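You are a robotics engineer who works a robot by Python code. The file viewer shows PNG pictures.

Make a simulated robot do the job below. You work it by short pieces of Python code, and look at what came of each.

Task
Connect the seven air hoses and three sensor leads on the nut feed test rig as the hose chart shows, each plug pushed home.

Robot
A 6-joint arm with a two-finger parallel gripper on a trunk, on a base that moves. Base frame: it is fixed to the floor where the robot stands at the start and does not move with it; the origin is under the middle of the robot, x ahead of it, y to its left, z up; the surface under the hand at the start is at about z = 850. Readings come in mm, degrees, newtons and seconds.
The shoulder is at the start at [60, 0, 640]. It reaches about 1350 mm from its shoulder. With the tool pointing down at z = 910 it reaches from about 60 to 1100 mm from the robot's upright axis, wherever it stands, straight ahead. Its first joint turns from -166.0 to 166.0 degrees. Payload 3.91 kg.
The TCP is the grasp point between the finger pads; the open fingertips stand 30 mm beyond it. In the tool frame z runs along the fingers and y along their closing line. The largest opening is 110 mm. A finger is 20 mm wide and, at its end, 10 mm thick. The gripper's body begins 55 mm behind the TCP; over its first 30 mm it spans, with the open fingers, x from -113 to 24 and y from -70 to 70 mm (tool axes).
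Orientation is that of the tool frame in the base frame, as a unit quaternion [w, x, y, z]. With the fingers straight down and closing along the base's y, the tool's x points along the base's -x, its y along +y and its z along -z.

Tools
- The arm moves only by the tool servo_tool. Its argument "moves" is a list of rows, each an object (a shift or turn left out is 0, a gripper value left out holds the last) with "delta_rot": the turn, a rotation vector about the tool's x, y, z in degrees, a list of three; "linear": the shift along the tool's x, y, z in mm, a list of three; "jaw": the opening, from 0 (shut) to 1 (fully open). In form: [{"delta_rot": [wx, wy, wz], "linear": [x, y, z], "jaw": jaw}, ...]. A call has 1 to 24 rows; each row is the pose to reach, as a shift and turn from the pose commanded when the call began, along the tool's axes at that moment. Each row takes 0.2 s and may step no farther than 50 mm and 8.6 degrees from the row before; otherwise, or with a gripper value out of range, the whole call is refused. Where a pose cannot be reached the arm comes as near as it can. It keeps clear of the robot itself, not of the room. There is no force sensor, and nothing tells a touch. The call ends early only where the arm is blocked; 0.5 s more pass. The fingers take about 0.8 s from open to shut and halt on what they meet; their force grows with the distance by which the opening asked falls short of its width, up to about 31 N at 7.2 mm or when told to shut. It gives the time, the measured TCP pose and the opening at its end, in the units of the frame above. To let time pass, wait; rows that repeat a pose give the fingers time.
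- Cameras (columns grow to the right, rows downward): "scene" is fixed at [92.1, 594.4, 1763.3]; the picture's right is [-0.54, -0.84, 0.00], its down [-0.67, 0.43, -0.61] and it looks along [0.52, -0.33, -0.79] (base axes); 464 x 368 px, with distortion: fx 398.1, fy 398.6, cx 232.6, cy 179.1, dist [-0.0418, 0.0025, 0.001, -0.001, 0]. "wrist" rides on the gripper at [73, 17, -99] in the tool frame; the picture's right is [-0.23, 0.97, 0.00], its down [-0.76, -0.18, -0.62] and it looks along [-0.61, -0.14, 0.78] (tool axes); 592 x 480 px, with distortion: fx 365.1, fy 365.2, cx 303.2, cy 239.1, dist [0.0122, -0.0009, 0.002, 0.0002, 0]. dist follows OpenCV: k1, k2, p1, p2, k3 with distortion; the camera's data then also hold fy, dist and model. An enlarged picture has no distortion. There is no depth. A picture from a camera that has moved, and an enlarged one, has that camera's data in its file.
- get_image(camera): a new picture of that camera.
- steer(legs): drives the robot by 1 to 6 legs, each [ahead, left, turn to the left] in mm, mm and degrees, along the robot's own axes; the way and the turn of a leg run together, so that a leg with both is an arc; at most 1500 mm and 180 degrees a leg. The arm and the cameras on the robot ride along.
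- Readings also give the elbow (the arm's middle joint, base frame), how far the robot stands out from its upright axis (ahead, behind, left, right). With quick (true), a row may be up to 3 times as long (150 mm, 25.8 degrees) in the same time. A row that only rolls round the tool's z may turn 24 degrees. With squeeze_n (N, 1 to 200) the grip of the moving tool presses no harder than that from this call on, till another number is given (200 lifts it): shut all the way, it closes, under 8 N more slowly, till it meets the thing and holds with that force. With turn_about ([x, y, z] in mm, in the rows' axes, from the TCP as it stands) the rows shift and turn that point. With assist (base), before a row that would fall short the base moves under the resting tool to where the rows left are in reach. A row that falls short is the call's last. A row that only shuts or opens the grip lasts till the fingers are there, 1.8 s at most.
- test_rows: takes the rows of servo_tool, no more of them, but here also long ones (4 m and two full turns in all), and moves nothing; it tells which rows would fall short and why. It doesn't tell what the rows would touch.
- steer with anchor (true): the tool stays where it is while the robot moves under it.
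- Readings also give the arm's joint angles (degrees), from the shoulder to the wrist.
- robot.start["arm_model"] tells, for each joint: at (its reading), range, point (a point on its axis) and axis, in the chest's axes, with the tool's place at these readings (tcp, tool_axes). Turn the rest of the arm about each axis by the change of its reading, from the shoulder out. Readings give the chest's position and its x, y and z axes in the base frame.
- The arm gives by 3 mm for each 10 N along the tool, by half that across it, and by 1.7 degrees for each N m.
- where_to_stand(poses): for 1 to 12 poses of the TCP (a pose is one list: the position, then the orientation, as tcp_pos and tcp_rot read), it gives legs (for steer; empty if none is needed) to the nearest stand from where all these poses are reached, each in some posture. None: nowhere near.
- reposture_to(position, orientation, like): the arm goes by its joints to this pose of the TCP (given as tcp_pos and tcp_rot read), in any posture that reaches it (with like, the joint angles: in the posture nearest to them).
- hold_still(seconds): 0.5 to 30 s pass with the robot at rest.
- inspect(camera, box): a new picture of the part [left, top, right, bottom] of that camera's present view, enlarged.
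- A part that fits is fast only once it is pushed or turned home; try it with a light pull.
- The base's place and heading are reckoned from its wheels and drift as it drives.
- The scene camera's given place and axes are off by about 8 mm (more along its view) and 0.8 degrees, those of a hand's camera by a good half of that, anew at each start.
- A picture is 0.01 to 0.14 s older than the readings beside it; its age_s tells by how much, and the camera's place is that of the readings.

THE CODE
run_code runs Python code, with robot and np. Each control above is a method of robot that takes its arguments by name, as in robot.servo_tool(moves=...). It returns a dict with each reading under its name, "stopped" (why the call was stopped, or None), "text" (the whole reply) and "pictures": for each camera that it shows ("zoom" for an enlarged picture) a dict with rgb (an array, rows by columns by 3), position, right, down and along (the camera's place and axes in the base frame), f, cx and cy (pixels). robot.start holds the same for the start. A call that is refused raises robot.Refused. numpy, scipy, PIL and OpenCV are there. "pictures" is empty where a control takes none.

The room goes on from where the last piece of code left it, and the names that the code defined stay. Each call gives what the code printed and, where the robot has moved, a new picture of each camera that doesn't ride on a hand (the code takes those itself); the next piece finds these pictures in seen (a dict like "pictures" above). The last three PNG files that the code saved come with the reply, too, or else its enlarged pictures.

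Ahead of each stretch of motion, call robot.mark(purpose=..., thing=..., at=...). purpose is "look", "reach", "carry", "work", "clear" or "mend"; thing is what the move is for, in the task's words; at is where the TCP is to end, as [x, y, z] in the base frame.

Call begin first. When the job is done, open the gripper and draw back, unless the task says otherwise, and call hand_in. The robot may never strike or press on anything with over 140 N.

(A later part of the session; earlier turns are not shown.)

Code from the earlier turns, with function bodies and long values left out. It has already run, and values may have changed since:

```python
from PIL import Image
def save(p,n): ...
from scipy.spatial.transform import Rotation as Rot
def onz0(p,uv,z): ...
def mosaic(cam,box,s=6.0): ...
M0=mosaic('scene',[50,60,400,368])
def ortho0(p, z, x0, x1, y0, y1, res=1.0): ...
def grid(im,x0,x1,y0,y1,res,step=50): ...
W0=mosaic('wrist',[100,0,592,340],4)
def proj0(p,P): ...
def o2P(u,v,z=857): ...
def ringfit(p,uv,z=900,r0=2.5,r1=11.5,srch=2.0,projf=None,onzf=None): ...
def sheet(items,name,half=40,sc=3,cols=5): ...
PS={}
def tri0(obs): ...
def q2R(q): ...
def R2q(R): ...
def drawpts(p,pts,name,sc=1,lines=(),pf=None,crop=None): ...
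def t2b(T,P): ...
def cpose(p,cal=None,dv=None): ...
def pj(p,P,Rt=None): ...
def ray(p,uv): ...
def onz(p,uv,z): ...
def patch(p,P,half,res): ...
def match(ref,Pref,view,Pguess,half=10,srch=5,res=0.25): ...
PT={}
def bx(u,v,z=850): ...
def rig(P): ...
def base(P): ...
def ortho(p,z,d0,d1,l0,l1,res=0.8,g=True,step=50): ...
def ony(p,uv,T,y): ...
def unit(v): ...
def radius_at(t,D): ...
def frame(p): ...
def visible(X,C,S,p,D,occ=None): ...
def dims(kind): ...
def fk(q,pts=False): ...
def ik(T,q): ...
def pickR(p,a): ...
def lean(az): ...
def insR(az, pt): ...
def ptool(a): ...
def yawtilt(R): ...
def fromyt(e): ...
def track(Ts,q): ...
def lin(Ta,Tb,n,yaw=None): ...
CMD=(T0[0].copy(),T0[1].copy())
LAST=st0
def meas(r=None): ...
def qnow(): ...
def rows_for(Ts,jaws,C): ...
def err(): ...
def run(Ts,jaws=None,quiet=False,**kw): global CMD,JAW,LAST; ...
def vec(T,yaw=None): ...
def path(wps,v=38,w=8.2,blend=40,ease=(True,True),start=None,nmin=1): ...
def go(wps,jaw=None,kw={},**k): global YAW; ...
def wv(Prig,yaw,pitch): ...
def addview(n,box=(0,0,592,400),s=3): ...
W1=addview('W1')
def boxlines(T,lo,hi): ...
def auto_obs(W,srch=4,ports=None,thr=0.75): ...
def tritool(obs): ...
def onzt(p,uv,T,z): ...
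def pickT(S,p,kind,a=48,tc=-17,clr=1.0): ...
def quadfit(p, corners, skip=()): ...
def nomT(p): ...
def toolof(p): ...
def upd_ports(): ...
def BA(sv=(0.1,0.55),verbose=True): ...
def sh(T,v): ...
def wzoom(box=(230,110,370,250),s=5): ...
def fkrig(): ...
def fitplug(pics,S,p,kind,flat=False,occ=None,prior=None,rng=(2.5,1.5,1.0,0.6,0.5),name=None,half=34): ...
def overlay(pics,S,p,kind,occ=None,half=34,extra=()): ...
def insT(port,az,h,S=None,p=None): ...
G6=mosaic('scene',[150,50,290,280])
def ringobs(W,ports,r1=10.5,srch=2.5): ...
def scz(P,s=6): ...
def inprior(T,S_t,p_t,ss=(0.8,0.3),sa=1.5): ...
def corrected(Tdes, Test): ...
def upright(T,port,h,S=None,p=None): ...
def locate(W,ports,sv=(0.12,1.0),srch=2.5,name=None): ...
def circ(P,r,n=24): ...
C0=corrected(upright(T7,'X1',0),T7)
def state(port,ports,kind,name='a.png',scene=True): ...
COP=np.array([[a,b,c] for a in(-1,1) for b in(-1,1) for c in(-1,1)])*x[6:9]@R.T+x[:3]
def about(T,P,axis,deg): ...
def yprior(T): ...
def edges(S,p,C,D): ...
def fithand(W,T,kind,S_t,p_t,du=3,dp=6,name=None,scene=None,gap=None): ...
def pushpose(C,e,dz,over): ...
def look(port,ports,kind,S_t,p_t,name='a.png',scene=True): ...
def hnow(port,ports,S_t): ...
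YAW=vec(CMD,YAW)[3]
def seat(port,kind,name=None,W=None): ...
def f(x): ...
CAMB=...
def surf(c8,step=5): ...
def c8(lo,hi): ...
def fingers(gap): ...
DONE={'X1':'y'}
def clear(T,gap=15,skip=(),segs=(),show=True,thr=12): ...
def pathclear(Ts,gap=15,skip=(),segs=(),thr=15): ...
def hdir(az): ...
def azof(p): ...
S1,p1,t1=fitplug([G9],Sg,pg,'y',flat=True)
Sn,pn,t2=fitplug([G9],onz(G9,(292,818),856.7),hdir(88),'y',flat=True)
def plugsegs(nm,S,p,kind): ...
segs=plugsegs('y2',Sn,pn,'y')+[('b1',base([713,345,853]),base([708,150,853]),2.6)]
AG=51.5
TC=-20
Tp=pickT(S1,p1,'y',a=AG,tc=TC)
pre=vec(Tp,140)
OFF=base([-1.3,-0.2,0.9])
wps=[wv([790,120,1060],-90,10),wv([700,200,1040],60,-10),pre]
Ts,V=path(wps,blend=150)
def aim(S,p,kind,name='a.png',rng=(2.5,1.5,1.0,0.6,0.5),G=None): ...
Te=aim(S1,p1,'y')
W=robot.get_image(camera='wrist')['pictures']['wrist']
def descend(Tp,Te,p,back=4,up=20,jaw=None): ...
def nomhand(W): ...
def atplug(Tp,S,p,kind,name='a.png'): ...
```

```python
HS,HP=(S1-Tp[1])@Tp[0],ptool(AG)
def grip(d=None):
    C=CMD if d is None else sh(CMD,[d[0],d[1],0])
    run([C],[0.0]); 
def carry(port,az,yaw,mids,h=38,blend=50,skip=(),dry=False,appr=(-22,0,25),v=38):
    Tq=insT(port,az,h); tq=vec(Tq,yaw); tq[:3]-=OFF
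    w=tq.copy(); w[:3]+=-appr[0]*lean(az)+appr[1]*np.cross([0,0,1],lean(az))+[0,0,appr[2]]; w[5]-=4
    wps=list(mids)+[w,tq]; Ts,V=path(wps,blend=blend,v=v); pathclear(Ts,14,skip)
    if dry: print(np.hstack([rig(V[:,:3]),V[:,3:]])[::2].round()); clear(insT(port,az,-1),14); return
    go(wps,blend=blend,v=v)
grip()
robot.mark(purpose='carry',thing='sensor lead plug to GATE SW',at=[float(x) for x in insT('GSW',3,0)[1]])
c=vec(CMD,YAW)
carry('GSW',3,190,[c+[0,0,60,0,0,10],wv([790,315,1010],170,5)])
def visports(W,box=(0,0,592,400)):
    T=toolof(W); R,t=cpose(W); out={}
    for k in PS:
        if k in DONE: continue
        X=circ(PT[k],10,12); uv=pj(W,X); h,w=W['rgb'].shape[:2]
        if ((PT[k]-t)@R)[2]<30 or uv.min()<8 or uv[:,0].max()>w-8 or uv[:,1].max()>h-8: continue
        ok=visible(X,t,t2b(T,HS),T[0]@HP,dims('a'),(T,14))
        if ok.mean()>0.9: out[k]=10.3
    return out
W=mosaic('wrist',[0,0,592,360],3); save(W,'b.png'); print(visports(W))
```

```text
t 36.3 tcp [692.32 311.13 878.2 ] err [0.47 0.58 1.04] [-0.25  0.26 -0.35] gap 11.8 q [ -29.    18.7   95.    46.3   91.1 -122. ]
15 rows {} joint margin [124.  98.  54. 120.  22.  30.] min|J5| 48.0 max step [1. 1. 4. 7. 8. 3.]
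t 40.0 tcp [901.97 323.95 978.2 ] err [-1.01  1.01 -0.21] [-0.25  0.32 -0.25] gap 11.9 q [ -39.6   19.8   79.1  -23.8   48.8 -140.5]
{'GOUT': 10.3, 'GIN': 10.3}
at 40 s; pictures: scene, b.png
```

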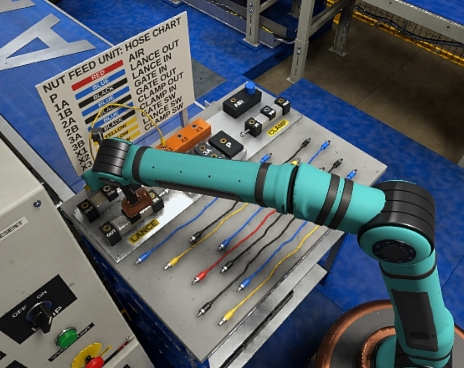

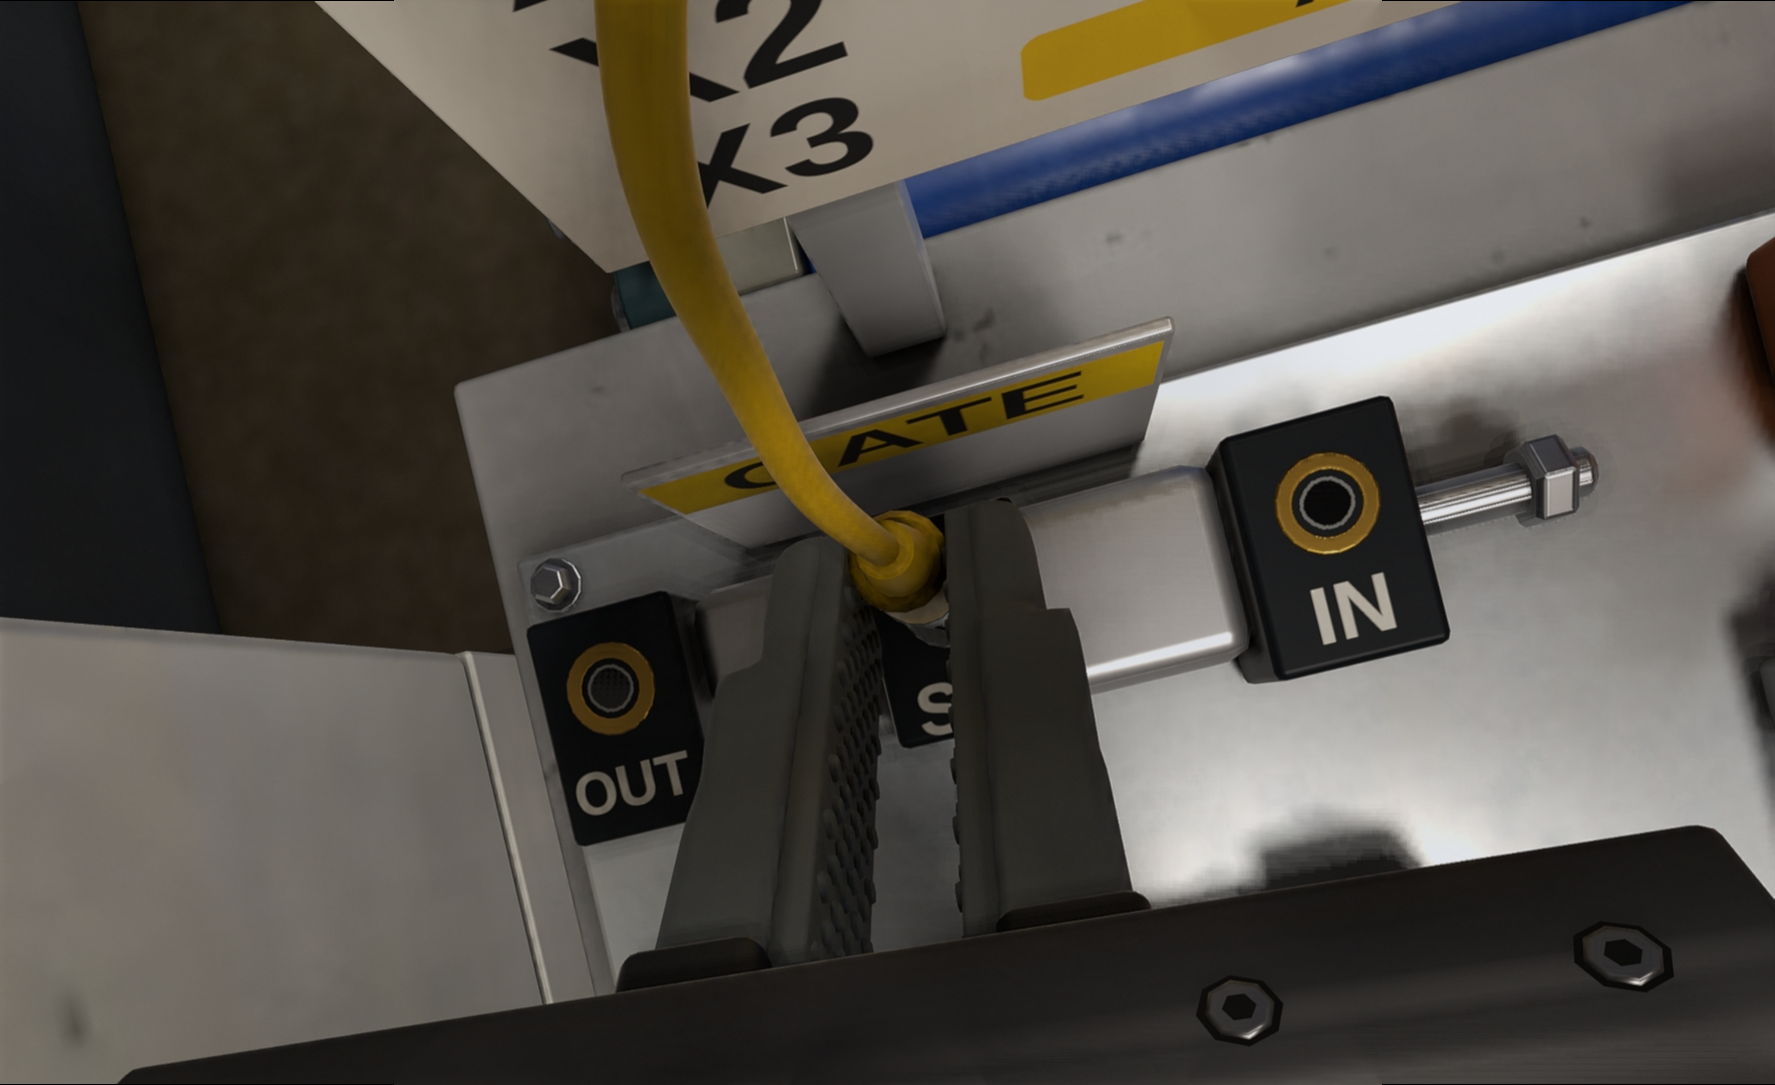

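```python
def measure(W,ports,port,kind,name='a.png',scene=False):
    global HS,HP
    locate(W,ports); T=toolof(W); Wz=wzoom(); Wz['dv']=W['dv']
    print('off',rig(T[1]-CMD[1]),rig(np.degrees(Rot.from_matrix(T[0]@CMD[0].T).as_rotvec())),'nominal a %.1f'%np.degrees(np.arctan2(HP[2],-HP[0])),HS)
    S2,p2=fithand(Wz,T,kind,HS,HP,du=2,dp=4.5,name=name,scene=scz(t2b(T,HS)) if scene else None)
    print('tip rel port: nominal',rig(t2b(T,HS+12*HP)-PT[port]),'fit',rig(t2b(T,S2+12*p2)-PT[port]),'tilt',np.degrees(rig(T[0]@p2))[:2]); return T,S2,p2,Wz
T,S2,p2,Wz=measure(W,{'GOUT':10.3,'GIN':10.3},'GSW','y')
```

```text
dv [ 0.02  0.02  0.03 -0.44  0.34  0.5 ] {'GOUT': (2.9, 0.02), 'GIN': (4.2, 0.01)}
off [-2.29  0.33  0.61] [-0.35  0.22 -0.08] nominal a 51.5 [-6.91 -0.   42.1 ]
grid a 51.5 u -0.50 y 0.3 score 2.46 (alt a 56.0: 2.09) -> a 51.2 S [-7.33  0.17 41.76] side -0.1
tip rel port: nominal [-1.18  0.21 25.64] fit [-1.78  0.09 25.65] tilt [-0.47 -0.23]
at 40 s; pictures: a.png
```

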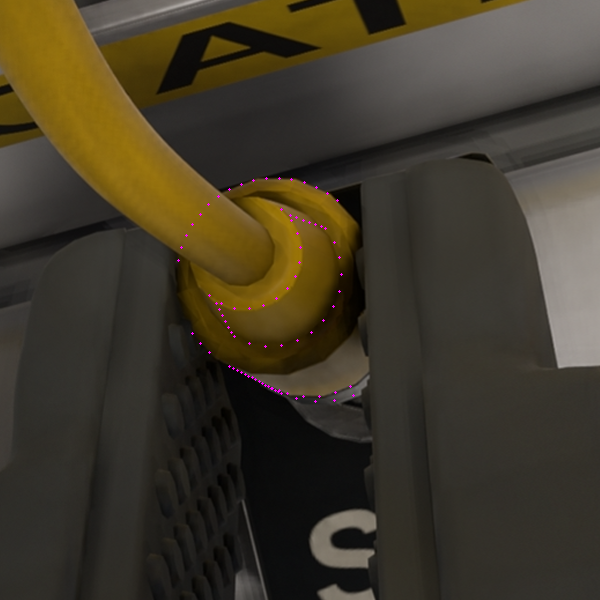

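```python
def accept(S2,p2,bias=0.8):
    global HS,HP
    HS=np.array(S2); HP=ptool(np.degrees(np.arctan2(p2[2],-p2[0]))+bias)
def hcheck(port,ports,name=None):
    W=mosaic('wrist',[0,0,592,360],3); locate(W,ports); T=toolof(W); h=rig(t2b(T,HS)-PT[port]); print('  h',h,'defl',rig(T[1]-CMD[1]),rig(np.degrees(Rot.from_matrix(T[0]@CMD[0].T).as_rotvec())))
    save(W,name or 'w.png'); return W,T,h
def insert(port,T,az,over=7.0):
    global C0,E0
    Th=upright(T,port,0); clear(sh(Th,[0,0,-1]),14,thr=6)
    C0=corrected(Th,T); E0=lean(az); h0=(t2b(T,HS)-PT[port])[2]
    robot.mark(purpose='work',thing='push plug home in '+port,at=[float(x) for x in Th[1]])
    hs=[h for h in (40,28,19) if h<h0-5]+[14,10,6,2]
    run([sh(C0,[0,0,h]) for h in hs]+[pushpose(C0,E0,0,over*0.4),pushpose(C0,E0,0,over),pushpose(C0,E0,0,over)])
def pull(port,ports,h,up=2.0):
    robot.mark(purpose='work',thing='light pull on the plug in '+port,at=[float(x) for x in C0[1]+[0,0,h]])
    run([pushpose(C0,E0,-h,1.5),pushpose(C0,E0,-h,-up),pushpose(C0,E0,-h,-up)])
    return hcheck(port,ports)
accept(S2,p2); PP={'GOUT':10.3,'GIN':10.3}
insert('GSW',T,3)
W,T,h=hcheck('GSW',PP)
```

```text
{('copper', 'lsw'): 4.4, ('copper', 'lance'): 4.7}
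t 41.9 tcp [905.73 323.34 941.3 ] err [-1.03  0.88  7.42] [ 0.1  -0.74 -0.2 ] gap 11.5 q [ -39.4   20.3   82.5  -25.    44.4 -138.2]
dv [-0.    0.    0.04 -0.11 -0.02  0.43] {'GOUT': (2.5, 0.01), 'GIN': (4.3, 0.01)}
  h [0.59 0.08 1.58] defl [-4.27  0.29  8.83] [-0.   -0.83 -0.08]
at 42 s; pictures: scene, w.png
```

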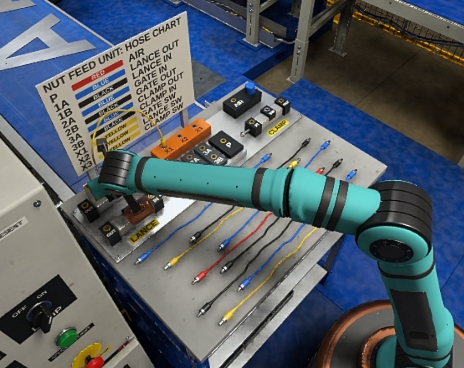

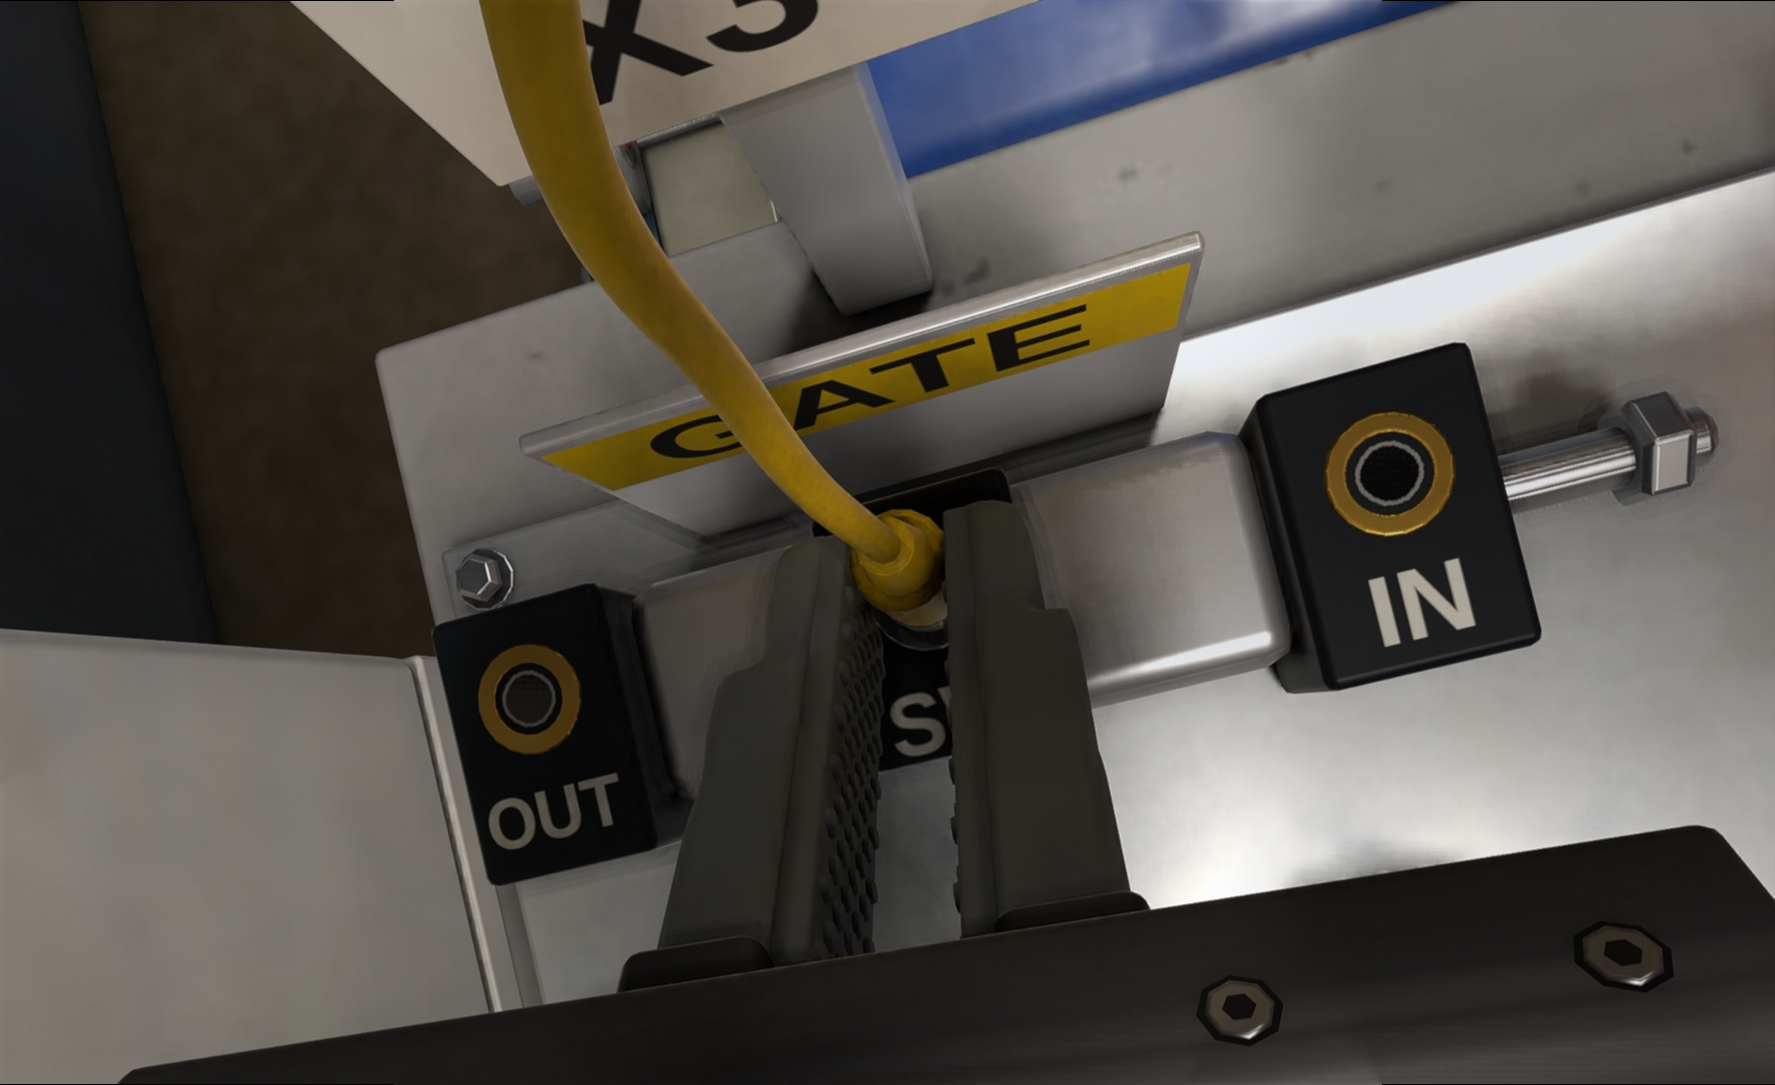

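```python
run([pushpose(C0,E0,0,9.5)]*2)
W,T,h=hcheck('GSW',PP)
W,T,h2=pull('GSW',PP,h[2])
```

```text
t 42.4 tcp [905.49 323.19 941.1 ] err [-1.94  0.76  9.72] [ 0.3  -0.91 -0.12] gap 11.5 q [ -39.4   20.2   82.6  -25.2   44.1 -138. ]
dv [ 0.01 -0.03  0.01  0.52  0.03  1.6 ] {'GOUT': (2.7, 0.02), 'GIN': (5.0, 0.01)}
  h [0.56 0.03 1.44] defl [-5.11  0.28 11.11] [-0.02 -1.04 -0.04]
t 43.1 tcp [906.1  323.14 941.4 ] err [ 1.76  0.56 -2.92] [ 0.18 -0.23 -0.2 ] gap 11.6 q [ -39.3   20.2   82.3  -24.3   44.9 -138.8]
dv [-0.04 -0.02  0.11  0.24 -0.65  0.42] {'GOUT': (2.6, 0.03), 'GIN': (4.5, 0.03)}
  h [ 0.63 -0.01  1.44] defl [-1.43  0.05 -1.56] [ 0.01 -0.25 -0.04]
at 43 s; pictures: scene, w.png
```

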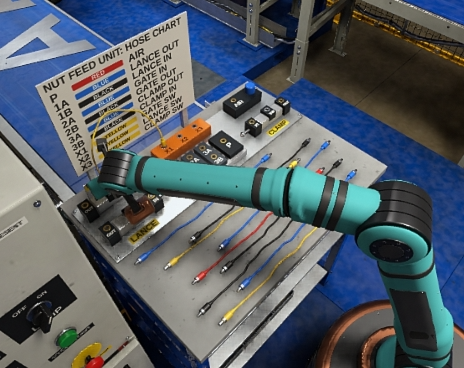

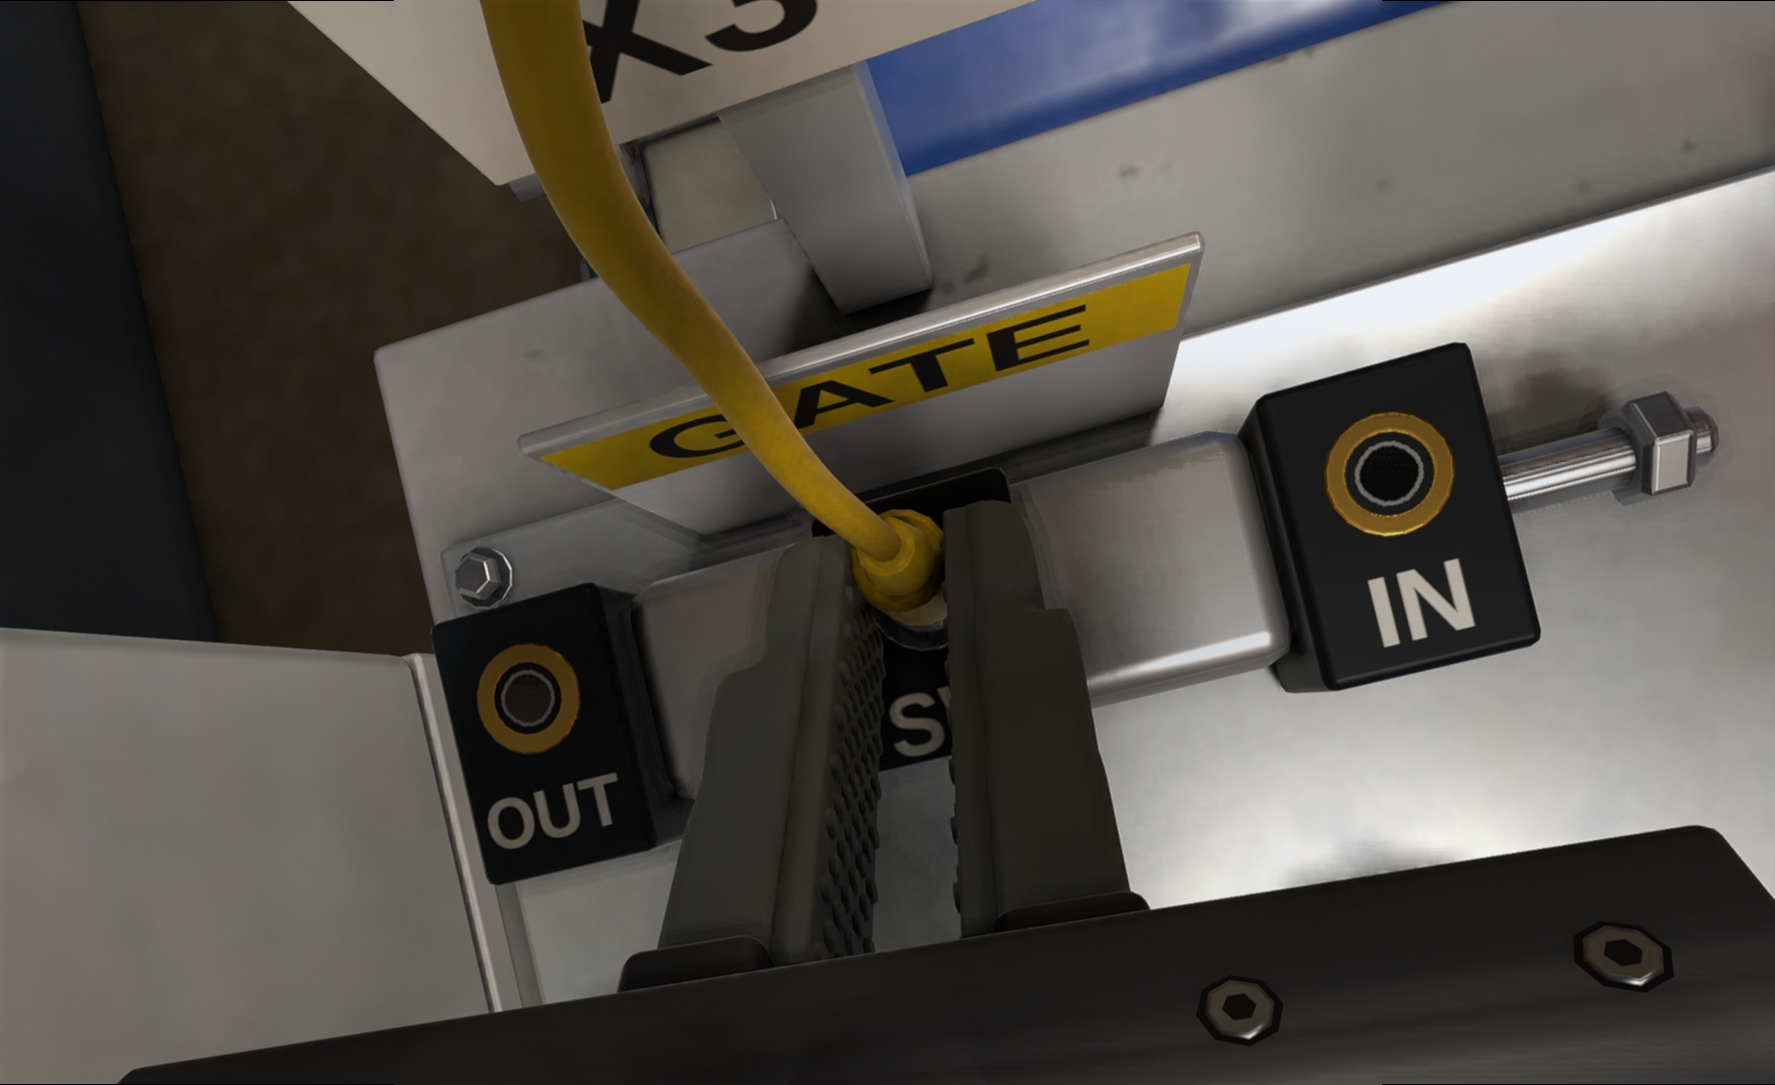

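```python
def release(port,kind,h,wps=(),jaw=0.21,back=45,up=25,blend=40,jaw2=None,dry=False,v=38):
    global YAW
    Cz=pushpose(C0,E0,-h,0); b=-Cz[0][:,2]; y0=vec(Cz,YAW); 
    w1=y0.copy(); w1[:3]+=b*back+[0,0,up]
    Ts,V=path([w1]+list(wps),start=y0,blend=blend,v=v); 
    Ts=[Cz,Cz,sh(Cz,b*5+[0,0,1.5])]+Ts; pathclear(Ts[3:],jaw*110,skip=(port,))
    if dry: print(np.hstack([rig(V[:,:3]),V[:,3:]])[::2].round()); return
    robot.mark(purpose='clear',thing='plug in '+port,at=[float(x) for x in Ts[-1][1]])
    js=[0.0]+[jaw]*(len(Ts)-1)
    if jaw2 is not None: js[8:]=[jaw2]*len(js[8:])
    run(Ts,js); YAW=V[-1][3]; DONE[port]=kind
release('GSW','y',h[2],[wv([720,200,1050],140,0)])
G,S,t_=seat('GSW','y','a.png')
G9=mosaic('scene',[60,80,235,260],4); save(G9,'b.png')
```

```text
11 rows {} joint margin [124.  94.  66. 140.  26.  32.] min|J5| 47.0 max step [2. 2. 1. 4. 7. 4.]
t 46.7 tcp [ 720.13  202.01 1050.7 ] err [0.13 2.01 0.7 ] [-0.19 -0.29 -0.24] gap 23.0 q [ -32.     9.5   81.    -0.3   89.2 -107.7]
GSW seat [-0.04 -0.08 -0.07] [-0.47 -0.19]
at 47 s; pictures: scene, a.png, b.png
```

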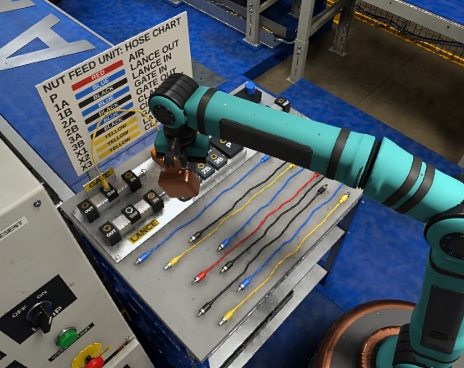

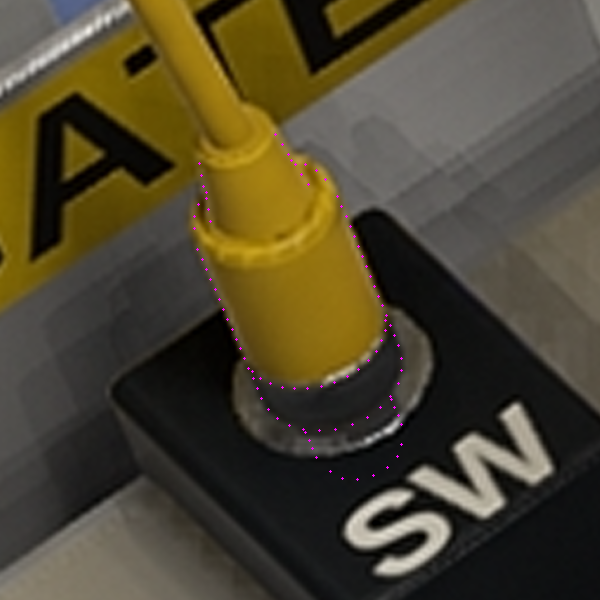

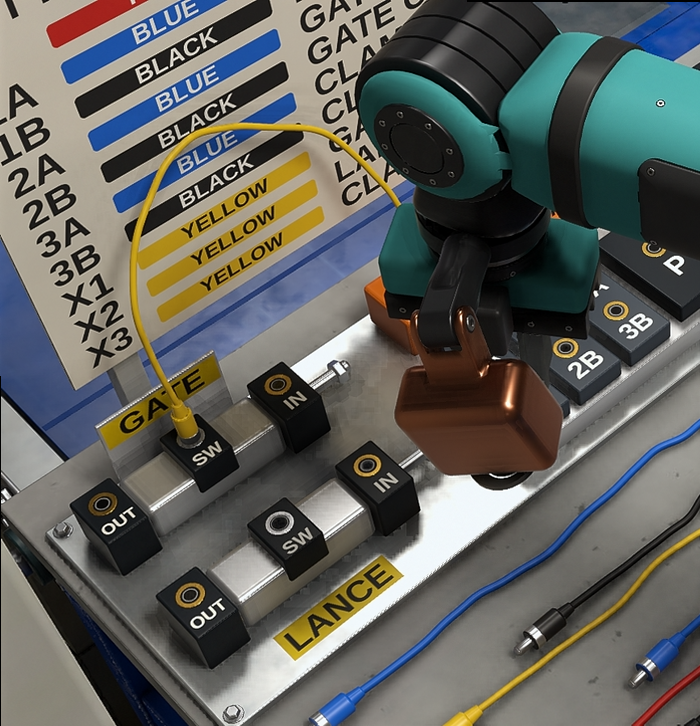

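```python
from scipy.optimize import minimize
from scipy.spatial import cKDTree
def elastica(D,L=412,n=30):
    ds=L/n
    def xy(th): return np.cumsum(np.cos(th))*ds,np.cumsum(np.sin(th))*ds
    s=minimize(lambda th:(np.diff(np.concatenate([[np.pi/2],th,[-np.pi/2]]))**2).sum(),np.linspace(1.4,-1.4,n),method='SLSQP',constraints={'type':'eq','fun':lambda th:np.array([xy(th)[0][-1]-D,xy(th)[1][-1]])/100})
    x,y=xy(s.x); return np.r_[0,x],np.r_[0,y]
CONN={'X1':('X1','GSW'),'X2':('X2','LSW'),'X3':('X3','CSW'),'P':('P','AIR'),'1A':('1A','LOUT'),'1B':('1B','LIN'),'2A':('2A','GIN'),'2B':('2B','GOUT'),'3A':('3A','COUT'),'3B':('3B','CIN')}
ARCH={}
for c,(a,b) in CONN.items():
    A,B=PT[a],PT[b]; D=np.linalg.norm((A-B)[:2]); x,y=elastica(D); P=A+(B-A)*(x/D)[:,None]+np.outer(36+y,[0,0,1])
    ARCH[c]=np.array([np.interp(np.linspace(0,30,91),np.arange(31),P[:,i]) for i in range(3)]).T; print(c,round(D),round(P[:,2].max()),end='; ')
def boxsdf(P,c8_):
    o=c8_.mean(0); ax=np.array([c8_[4]-c8_[0],c8_[2]-c8_[0],c8_[1]-c8_[0]]); h=np.linalg.norm(ax,axis=1)/2; q=np.abs((P-o)@(ax/h[:,None]/2).T)-h
    return np.linalg.norm(np.maximum(q,0),axis=1)+np.minimum(q.max(1),0)
HB=[COP,CAMB,c8((35,10,-128),(70,22,-112)),c8((-24,-56,-100),(24,56,-55)),c8((-48,-28,-105),(-24,28,-68)),c8((-11,-26,-55),(11,26,30)),c8((-90,-12,-140),(-30,14,-110))]
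def handsdf(T,P):
    Q=(P-T[1])@T[0]; d=np.min([boxsdf(Q,b) for b in HB],0)
    return np.minimum(d,np.minimum(np.linalg.norm(Q-[0,0,-205],axis=1)-66,np.linalg.norm(Q-[0,0,-135],axis=1)-42))
def nomhold(a,tc=-20,kind='a'):
    Tp=pickT(np.zeros(3),np.array([1.,0,0]),kind,a=a,tc=tc); return -Tp[1]@Tp[0],ptool(a)
hs,hp=nomhold(53); AZ=np.arange(-110,111,10); PEN={}; RIG={}
todo=[c for c in CONN if c!='X1']; _D=dict(DONE)
for c in todo:
    for port in CONN[c]:
        DONE.clear(); RIG[port]=np.array([min(clear(insT(port,az,0,hs,hp),22,show=False).values()) for az in AZ])
        for c2 in CONN:
            if c2==c: continue
            pts=np.vstack([ARCH[c2]]+[PT[k]+np.outer(np.arange(0,36,5),[0,0,1]) for k in CONN[c2]])
            # swept along the way in (from above and behind the hand)
            PEN[port,c2]=np.array([min(handsdf(sh(insT(port,az,h,hs,hp),lean(az)*s),pts).min() for h,s in((0,0),(20,0),(40,0),(65,22),(100,60))) for az in AZ])
DONE.update(_D)
def portcost(port,done):
    m=np.min([PEN[port,c2] for c2 in done],0); cost=np.clip(10-m,0,None)+100*(RIG[port]<1.5)+0.02*np.abs(AZ); i=cost.argmin(); return cost[i],AZ[i],m[i]
import functools
@functools.lru_cache(None)
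def best(done):
    rest=[c for c in todo if c not in done]
    if not rest: return 0,()
    o=[]
    for c in rest:
        k=sum(portcost(p,done)[0] for p in CONN[c]); b=best(frozenset(done|{c})); o.append((k+b[0],(c,)+b[1]))
    return min(o)
print(); b=best(frozenset({'X1'})); print(b)
def showorder(order):
    done={'X1'}
    for c in order:
        for p in CONN[c]:
            m=np.min([PEN[p,c2] for c2 in done],0); print('%5s'%p,' '.join('   x' if r<1.5 else '%4d'%min(x,99) for x,r in zip(m,RIG[p])))
        done.add(c)
print('      '+' '.join('%4d'%a for a in AZ)); showorder(b[1])
```

```text
X1 210 1088; X2 293 1055; X3 239 1079; P 186 1092; 1A 257 1069; 1B 115 1105; 2A 178 1094; 2B 328 1030; 3A 327 1030; 3B 185 1092; 
(np.float64(13.782646231995834), ('2A', '2B', 'X2', '1A', '1B', 'X3', '3A', 'P', '3B'))
      -110 -100  -90  -80  -70  -60  -50  -40  -30  -20  -10    0   10   20   30   40   50   60   70   80   90  100  110
   2A   47   58    x    x    x    x   70   74   78   81   80   77   73   69   66   63   61   52   42   34   12  -12  -34
  GIN    x    x    x  -20  -14    x    x    0    4    7   10   13    x    x    x    x  -10  -15  -18    x    x    x    x
   2B    x    x    x    x   21   22   25   29   34   37   40   40   40   37   34   30   26   22   21   21   21    7  -11
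 GOUT    x    x    x    x    x  -17    x    x    x    x   27   39    x    x    x    x    x    x    x    x    x    x    x
   X2    x    x    x    x   49   42    x    x    x    5    x    x    x    x    x    x  -38  -41  -55    x    x    x    x
  LSW  -41  -23  -18  -11    9   17   26   35   45   56   67   77   79   75   72    x    x    x    x    x    x    x    x
   1A   -9  -10  -10  -10   -8    x  -10  -10  -10  -10  -10  -10   -6   -4    0   -1   -9  -15    x    x  -35  -31    x
 LOUT  -11    x    x    x  -10  -10    0    9   18   27   37   44    x    x    x    x    x    x    x    x    x    x    x
   1B  -19  -15  -10  -10   -8   -4   -1    0    3    6    8   11   13   15   18   22   22   13    3   -5    x    x  -39
  LIN    x    x    x    x    x   -5    1   10   18   20   22   24   26   21   12    4   -2  -11  -10    x    x  -27  -13
   X3    x    x    x   52   49   45   40   37   34    x    x    x    x    x    x    x    x  -41  -43    x    x    x    x
  CSW   99   99   99   99   99   99   99   99   99   99   99   99   99   99   99   99   99   99   99   98   84   80   79
   3A  -39  -43  -31  -14   12   36   31   27   24   23   23   15    5   -4  -11  -11    x    x  -58  -49  -28  -50  -52
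 COUT   59   62   63   62   59   55   51   47   45   44   44   43   32   21   13    4   -4  -13  -18    x    x  -38  -36
    P  -31  -31    x    x  -16   -9   -1    5   13   24   31   28   25   22   18   14   10    x    x    x    x    x  -35
  AIR   66   57   47   39   23   10    0    x    x    x    x    x    x  -26  -24  -23  -27  -32  -32    x    x    x    x
   3B  -42  -20  -22  -17   -8    0    6   16   24   23   23   23   23   20   17    8    0  -11  -19  -34  -57  -48  -32
  CIN    x    x    x    x  -18  -14   -7   -1    5   16   27   35   38   31   20   11    3   -4    x    x    x    x  -32
at 47 s; pictures: none, as the robot has not moved
```

```python
hs,hp=nomhold(54,-21)
_D=dict(DONE); DONE.clear()
for port in RIG: RIG[port]=np.array([min(clear(insT(port,az,0,hs,hp),22,show=False).values()) for az in AZ])
DONE.update(_D)
SIDE={'X2':'R','LSW':'L','X3':'L','CSW':'R','P':'L','AIR':'R','1A':'R','LOUT':'L','1B':'R','LIN':'L','2A':'R','GIN':'L','2B':'R','GOUT':'L','3A':'L','COUT':'R','3B':'L','CIN':'R'}
for port in RIG:
    c=rig(PT[port]); rad=-np.degrees(np.arctan2(c[1],c[0]-60)); ok=(AZ<=rad-6) if SIDE[port]=='R' else (AZ>=rad+6)
    RIG[port]=np.where(ok,RIG[port],-9)
@functools.lru_cache(None)
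def best2(done,side):
    rest=[c for c in todo if c not in done]
    if not rest: return [(0,())]
    o=[]
    for c in rest:
        k=sum(portcost(p,done)[0] for p in CONN[c])+(0 if SIDE[CONN[c][0]]==side else 4)
        o+=[(k+b[0],(c,)+b[1]) for b in best2(frozenset(done|{c}),SIDE[CONN[c][1]])]
    return sorted(o)[:12]
B=best2(frozenset({'X1'}),'L')
for b in B: print(round(b[0]),b[1])
print('      '+' '.join('%4d'%a for a in AZ)); showorder(B[0][1])
print(); showorder(['X2','2A','2B'])
print(); showorder(['X3','2A','X2','2B'])
```

```text
30 ('2A', 'X2', 'X3', '1B', '3A', '2B', 'P', '1A', '3B')
32 ('2A', 'X3', 'X2', '3A', '1B', 'P', '2B', '3B', '1A')
32 ('2A', 'X3', 'X2', 'P', '1B', '3A', '2B', '3B', '1A')
32 ('X3', '2A', 'X2', '3A', '1B', 'P', '2B', '3B', '1A')
32 ('X3', '2A', 'X2', 'P', '1B', '3A', '2B', '3B', '1A')
33 ('2A', 'X3', 'X2', '3A', '1A', 'P', '1B', '3B', '2B')
33 ('2A', 'X3', 'X2', 'P', '1A', '3A', '1B', '3B', '2B')
33 ('X3', '2A', 'X2', '3A', '1A', 'P', '1B', '3B', '2B')
33 ('X3', '2A', 'X2', 'P', '1A', '3A', '1B', '3B', '2B')
33 ('2A', 'X2', 'X3', '1A', '3A', '1B', 'P', '2B', '3B')
33 ('2A', 'X2', 'X3', '1A', 'P', '1B', '3A', '2B', '3B')
33 ('2A', 'X3', 'X2', '3A', '2B', 'P', '1A', '3B', '1B')
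      -110 -100  -90  -80  -70  -60  -50  -40  -30  -20  -10    0   10   20   30   40   50   60   70   80   90  100  110
   2A   47   58   61   62   64   66   70   74   78   81    x    x    x    x    x    x    x    x    x    x    x    x    x
  GIN    x    x    x    x    x    x    x    x    x    x   10   13   15    x    x    x  -10  -15  -18    x    x    x    x
   X2    x    x    x    x   49   42   32   25   16    5   -6    x    x    x    x    x    x    x    x    x    x    x    x
  LSW    x    x    x    x    x    x    x    x    x    x   91   92   91   87   82   79    x    x    x    x    x    x    x
   X3    x    x    x    x    x    x    x    x    x    x    x    x   24   14    6   -7  -26  -41  -43    x    x    x    x
  CSW   99   99   99   99   99   99   99   99   99   99   99   99    x    x    x    x    x    x    x    x    x    x    x
   1B  -19  -15   -7    0    7   18   30   41   42   42    x    x    x    x    x    x    x    x    x    x    x    x    x
  LIN    x    x    x    x    x    x    x    x    x    x   37   34   30   21   12    4    0   -5   -8  -10  -11  -12  -11
   3A    x    x    x    x    x    x    x    x    x    x    x    x   23   13   -1  -11  -18  -37  -58  -49  -28  -50  -52
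 COUT   59   62   63   62   59   55   51   47   45   44   44   43   32    x    x    x    x    x    x    x    x    x    x
   2B   -9  -14  -14    1   11   21   25   25   22   20    x    x    x    x    x    x    x    x    x    x    x    x    x
 GOUT    x    x    x    x    x    x    x    x    x    x    4   23    x    x    x    x    x    x    x    x    x    x    x
    P    x    x    x    x    x    x    x    x    x    x    x    x   25   22   18   14   10    4  -15  -27  -23  -36  -35
  AIR   66   57   47   39   23   10    0  -16  -18    x    x  -34    x    x    x    x    x    x    x    x    x    x    x
   1A  -14  -10  -11  -18  -12   -6  -10  -10  -10  -10    x    x    x    x    x    x    x    x    x    x    x    x    x
 LOUT    x    x    x    x    x    x    x    x    x   27   37   44    x    x    x    x    x    x    x    x    x    x    x
   3B    x    x    x    x    x    x    x    x    x    x    x    x   23   20   17    8    0  -11  -19  -34  -57  -48  -32
  CIN    x  -20  -20  -19  -18  -14   -7   -1    5   16   27   35    x    x    x    x    x    x    x    x    x    x    x

   X2    x    x    x    x   49   44   40   37   34   33   33    x    x    x    x    x    x    x    x    x    x    x    x
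  LSW    x    x    x    x    x    x    x    x    x    x   91   92   91   87   82   79    x    x    x    x    x    x    x
   2A   10   17   27   38   49   58   59   61   63   66    x    x    x    x    x    x    x    x    x    x    x    x    x
  GIN    x    x    x    x    x    x    x    x    x    x  -19  -18  -18    x    x    x  -13  -15  -18    x    x    x    x
   2B   18   21   21   21   21   22   25   29   34   37    x    x    x    x    x    x    x    x    x    x    x    x    x
 GOUT    x    x    x    x    x    x    x    x    x    x    4   23    x    x    x    x    x    x    x    x    x    x    x

   X3    x    x    x    x    x    x    x    x    x    x    x    x   68   60   49   37   24   13    0    x    x    x    x
  CSW   99   99   99   99   99   99   99   99   99   99   99   99    x    x    x    x    x    x    x    x    x    x    x
   2A  -25  -22   -7   12   35   59   70   74   78   81    x    x    x    x    x    x    x    x    x    x    x    x    x
  GIN    x    x    x    x    x    x    x    x    x    x   10   13   15    x    x    x  -10  -15  -18    x    x    x    x
   X2    x    x    x    x  -39  -25  -15   -6    1    5   -6    x    x    x    x    x    x    x    x    x    x    x    x
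  LSW    x    x    x    x    x    x    x    x    x    x   91   92   91   87   82   79    x    x    x    x    x    x    x
   2B   -6    3   18   21   21   22   25   29   34   37    x    x    x    x    x    x    x    x    x    x    x    x    x
 GOUT    x    x    x    x    x    x    x    x    x    x    4   23    x    x    x    x    x    x    x    x    x    x    x
at 47 s; pictures: none, as the robot has not moved
```

```python
def scbox(P,du=38,dv=31):
    R,t=cpose(M0); c=(np.asarray(P)-t)@R; x,y=c[0]/c[2],c[1]/c[2]; r2=x*x+y*y; k=1-0.0418*r2+0.0025*r2*r2
    u,v=398.1*x*k+232.6,398.6*y*k+179.1; return [u-du,v-dv,u+du,v+dv]
G=mosaic('scene',scbox(base([650,-90,853]),60,45))
Image.fromarray(np.vstack([ortho(G,852.6,590,730,-220,60,0.25,step=10),ortho(G6,852.6,590,730,-220,60,0.25,step=10)])).save('a.png')
S1,p1,t1=fitplug([M0,W0,W1],base([641,-150,857]),hdir(-89),'y',flat=True,name='b.png'); print(rig(S1),azof(p1))
```

```text
[ 640.   -149.51  856.77] -88.67424779079023
at 47 s; pictures: a.png, b.png
```

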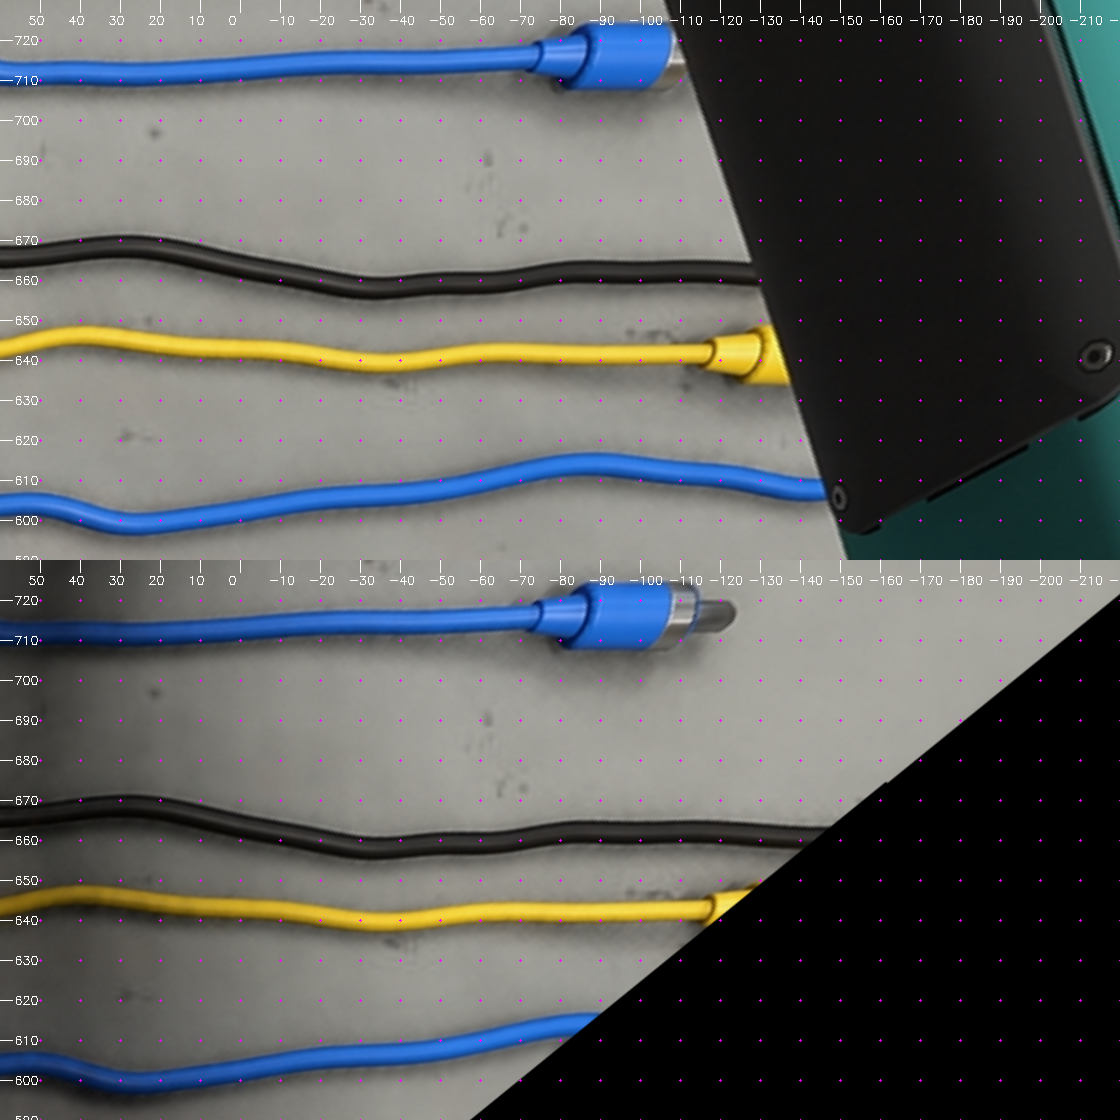

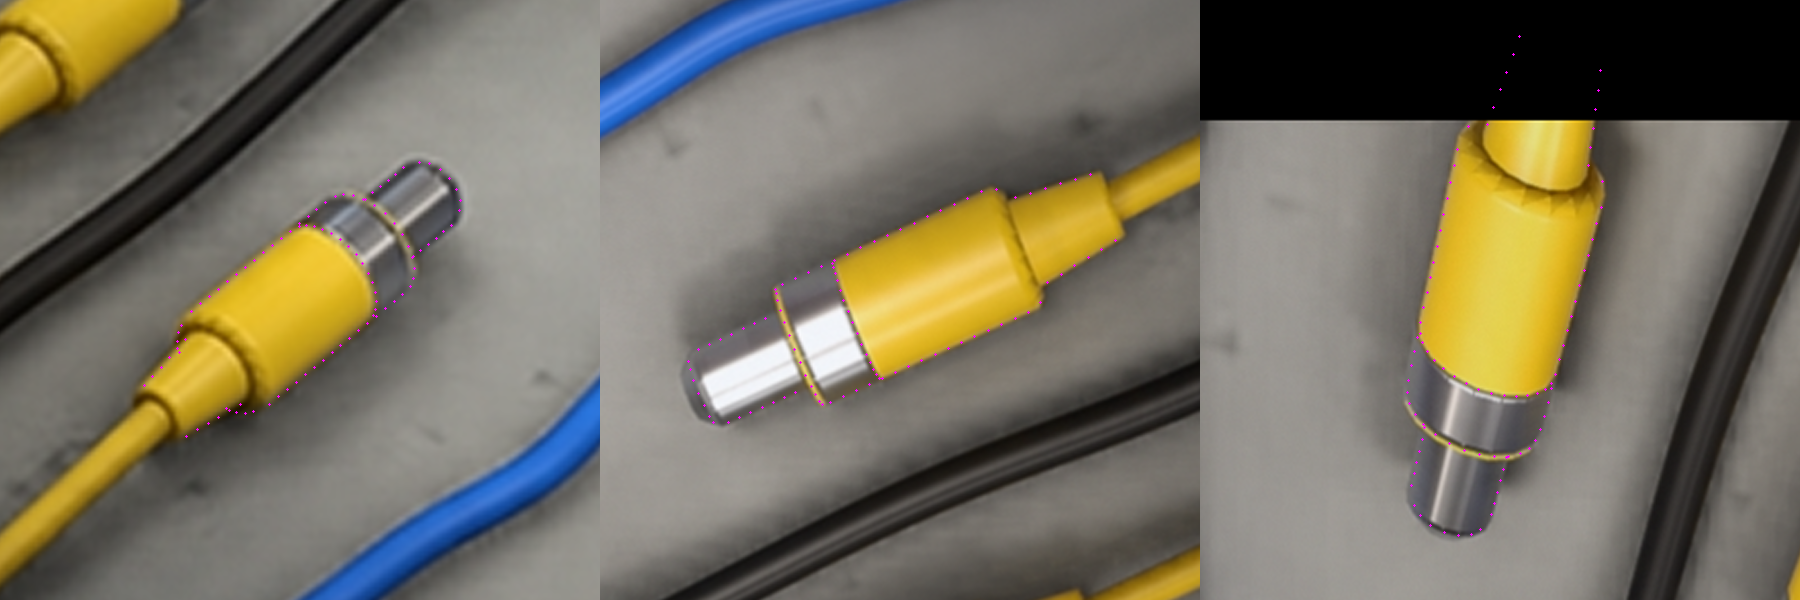

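```python
AG=54; TC=-21
Tp=pickT(S1,p1,'y',a=AG,tc=TC); HS,HP=(S1-Tp[1])@Tp[0],ptool(AG)
for az in (-20,-35,-50,-60,-70): print(az,end=' '); clear(insT('X2',az,0),20,thr=9)
clear(Tp,18)
def reach(Tp,p,yaw,mids,what,jaw,back=35,up=55,blend=150,dry=False,segs=(),v=38):
    pre=vec(Tp,yaw); pre[:3]+=-back*p+[0,0,up]-OFF
    wps=list(mids)+[pre]; Ts,V=path(wps,blend=blend,v=v); pathclear(Ts,jaw*110,segs=segs); archclear(Ts)
    if dry: print(np.hstack([rig(V[:,:3]),V[:,3:]])[::2].round()); return
    robot.mark(purpose='reach',thing=what,at=[float(x) for x in Tp[1]]); go(wps,jaw=jaw,blend=blend,v=v)
def archclear(Ts,thr=30):
    o={}
    for c,(a,b) in CONN.items():
        if a in DONE and b in DONE:
            d=[handsdf(T,ARCH[c]).min() for T in Ts]; i=int(np.argmin(d))
            if d[i]<thr: o[c]=(round(float(d[i])),i)
    print('arches',o)
OFF=base([-1.5,0,0.6])
reach(Tp,p1,-76,[wv([640,40,1010],10,-15)],'right plug of a yellow sensor lead (for X2)',0.165)
Te=aim(S1,p1,'y')
```

```text
-20 {('copper', 'valves'): 6.0, ('copper', 'Pblk'): 6.4}
-35 {('copper', 'Pblk'): 4.5}
-50 {('copper', 'Pblk'): 4.5}
-60 {('copper', 'Pblk'): 7.3}
-70 {('body', 'chart'): 4.4}
{('fing', 'table'): 1.0, ('cam', 'table'): 11.7}
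29 rows {} joint margin [133.  76.  34. 111.  26.  56.] min|J5| 58.0 max step [ 1.  2.  2.  6.  5. 11.]
arches {}
t 53.8 tcp [641.84 -73.56 931.8 ] err [-1.39  1.57  0.6 ] [-0.16 -0.1  -0.24] gap 17.9 q [-24.2   2.7 110.7 -52.8  85.2 116. ]
aim shift [ 1.59 -0.15 -0.07] dir [-0.29  0.01  0.34] off [0.04 0.54 0.79] [-0.07 -0.04 -0.12]
at 54 s; pictures: scene, a.png
```

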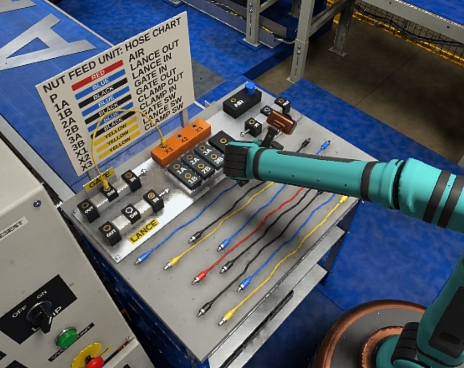

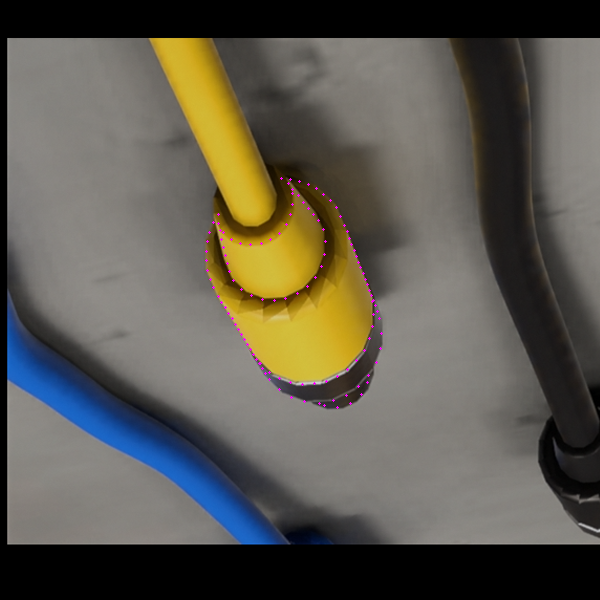

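```python
descend(sh(Tp,base([-1.0,0,0])),Te,p1)
d=atplug(Tp,S1,p1,'y')
```

```text
t 55.3 tcp [ 639.59 -111.11  878.  ] err [-0.29 -0.44  1.99] [-0.17 -0.22 -0.32] gap 17.9 q [-20.7   4.  115.4 -54.7  79.3 118.9]
plug is off by (side, up) 0.34 -1.73 dir [-0.34  0.31 -0.25]
at 55 s; pictures: scene, a.png
```

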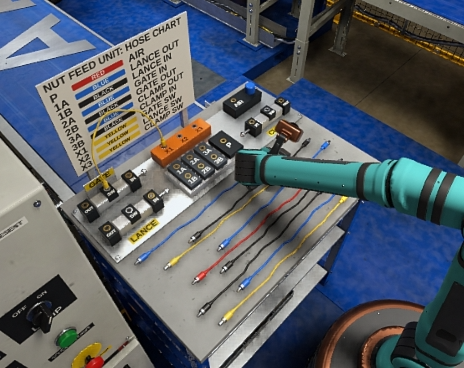

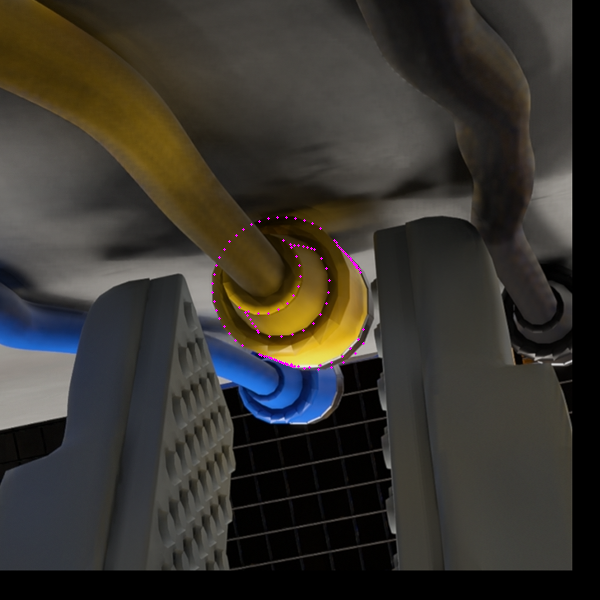

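```python
C=sh(CMD,base([-1.7,0,0])); run([C,C])
d=atplug(Tp,S1,p1,'y')
```

```text
t 55.8 tcp [ 637.86 -109.76  877.6 ] err [-0.32  0.91  1.59] [-0.24 -0.14 -0.36] gap 17.9 q [-20.8   3.8 115.6 -54.6  79.3 119. ]
plug is off by (side, up) 1.34 -0.92 dir [-0.73  0.19 -0.54]
at 56 s; pictures: scene, a.png
```

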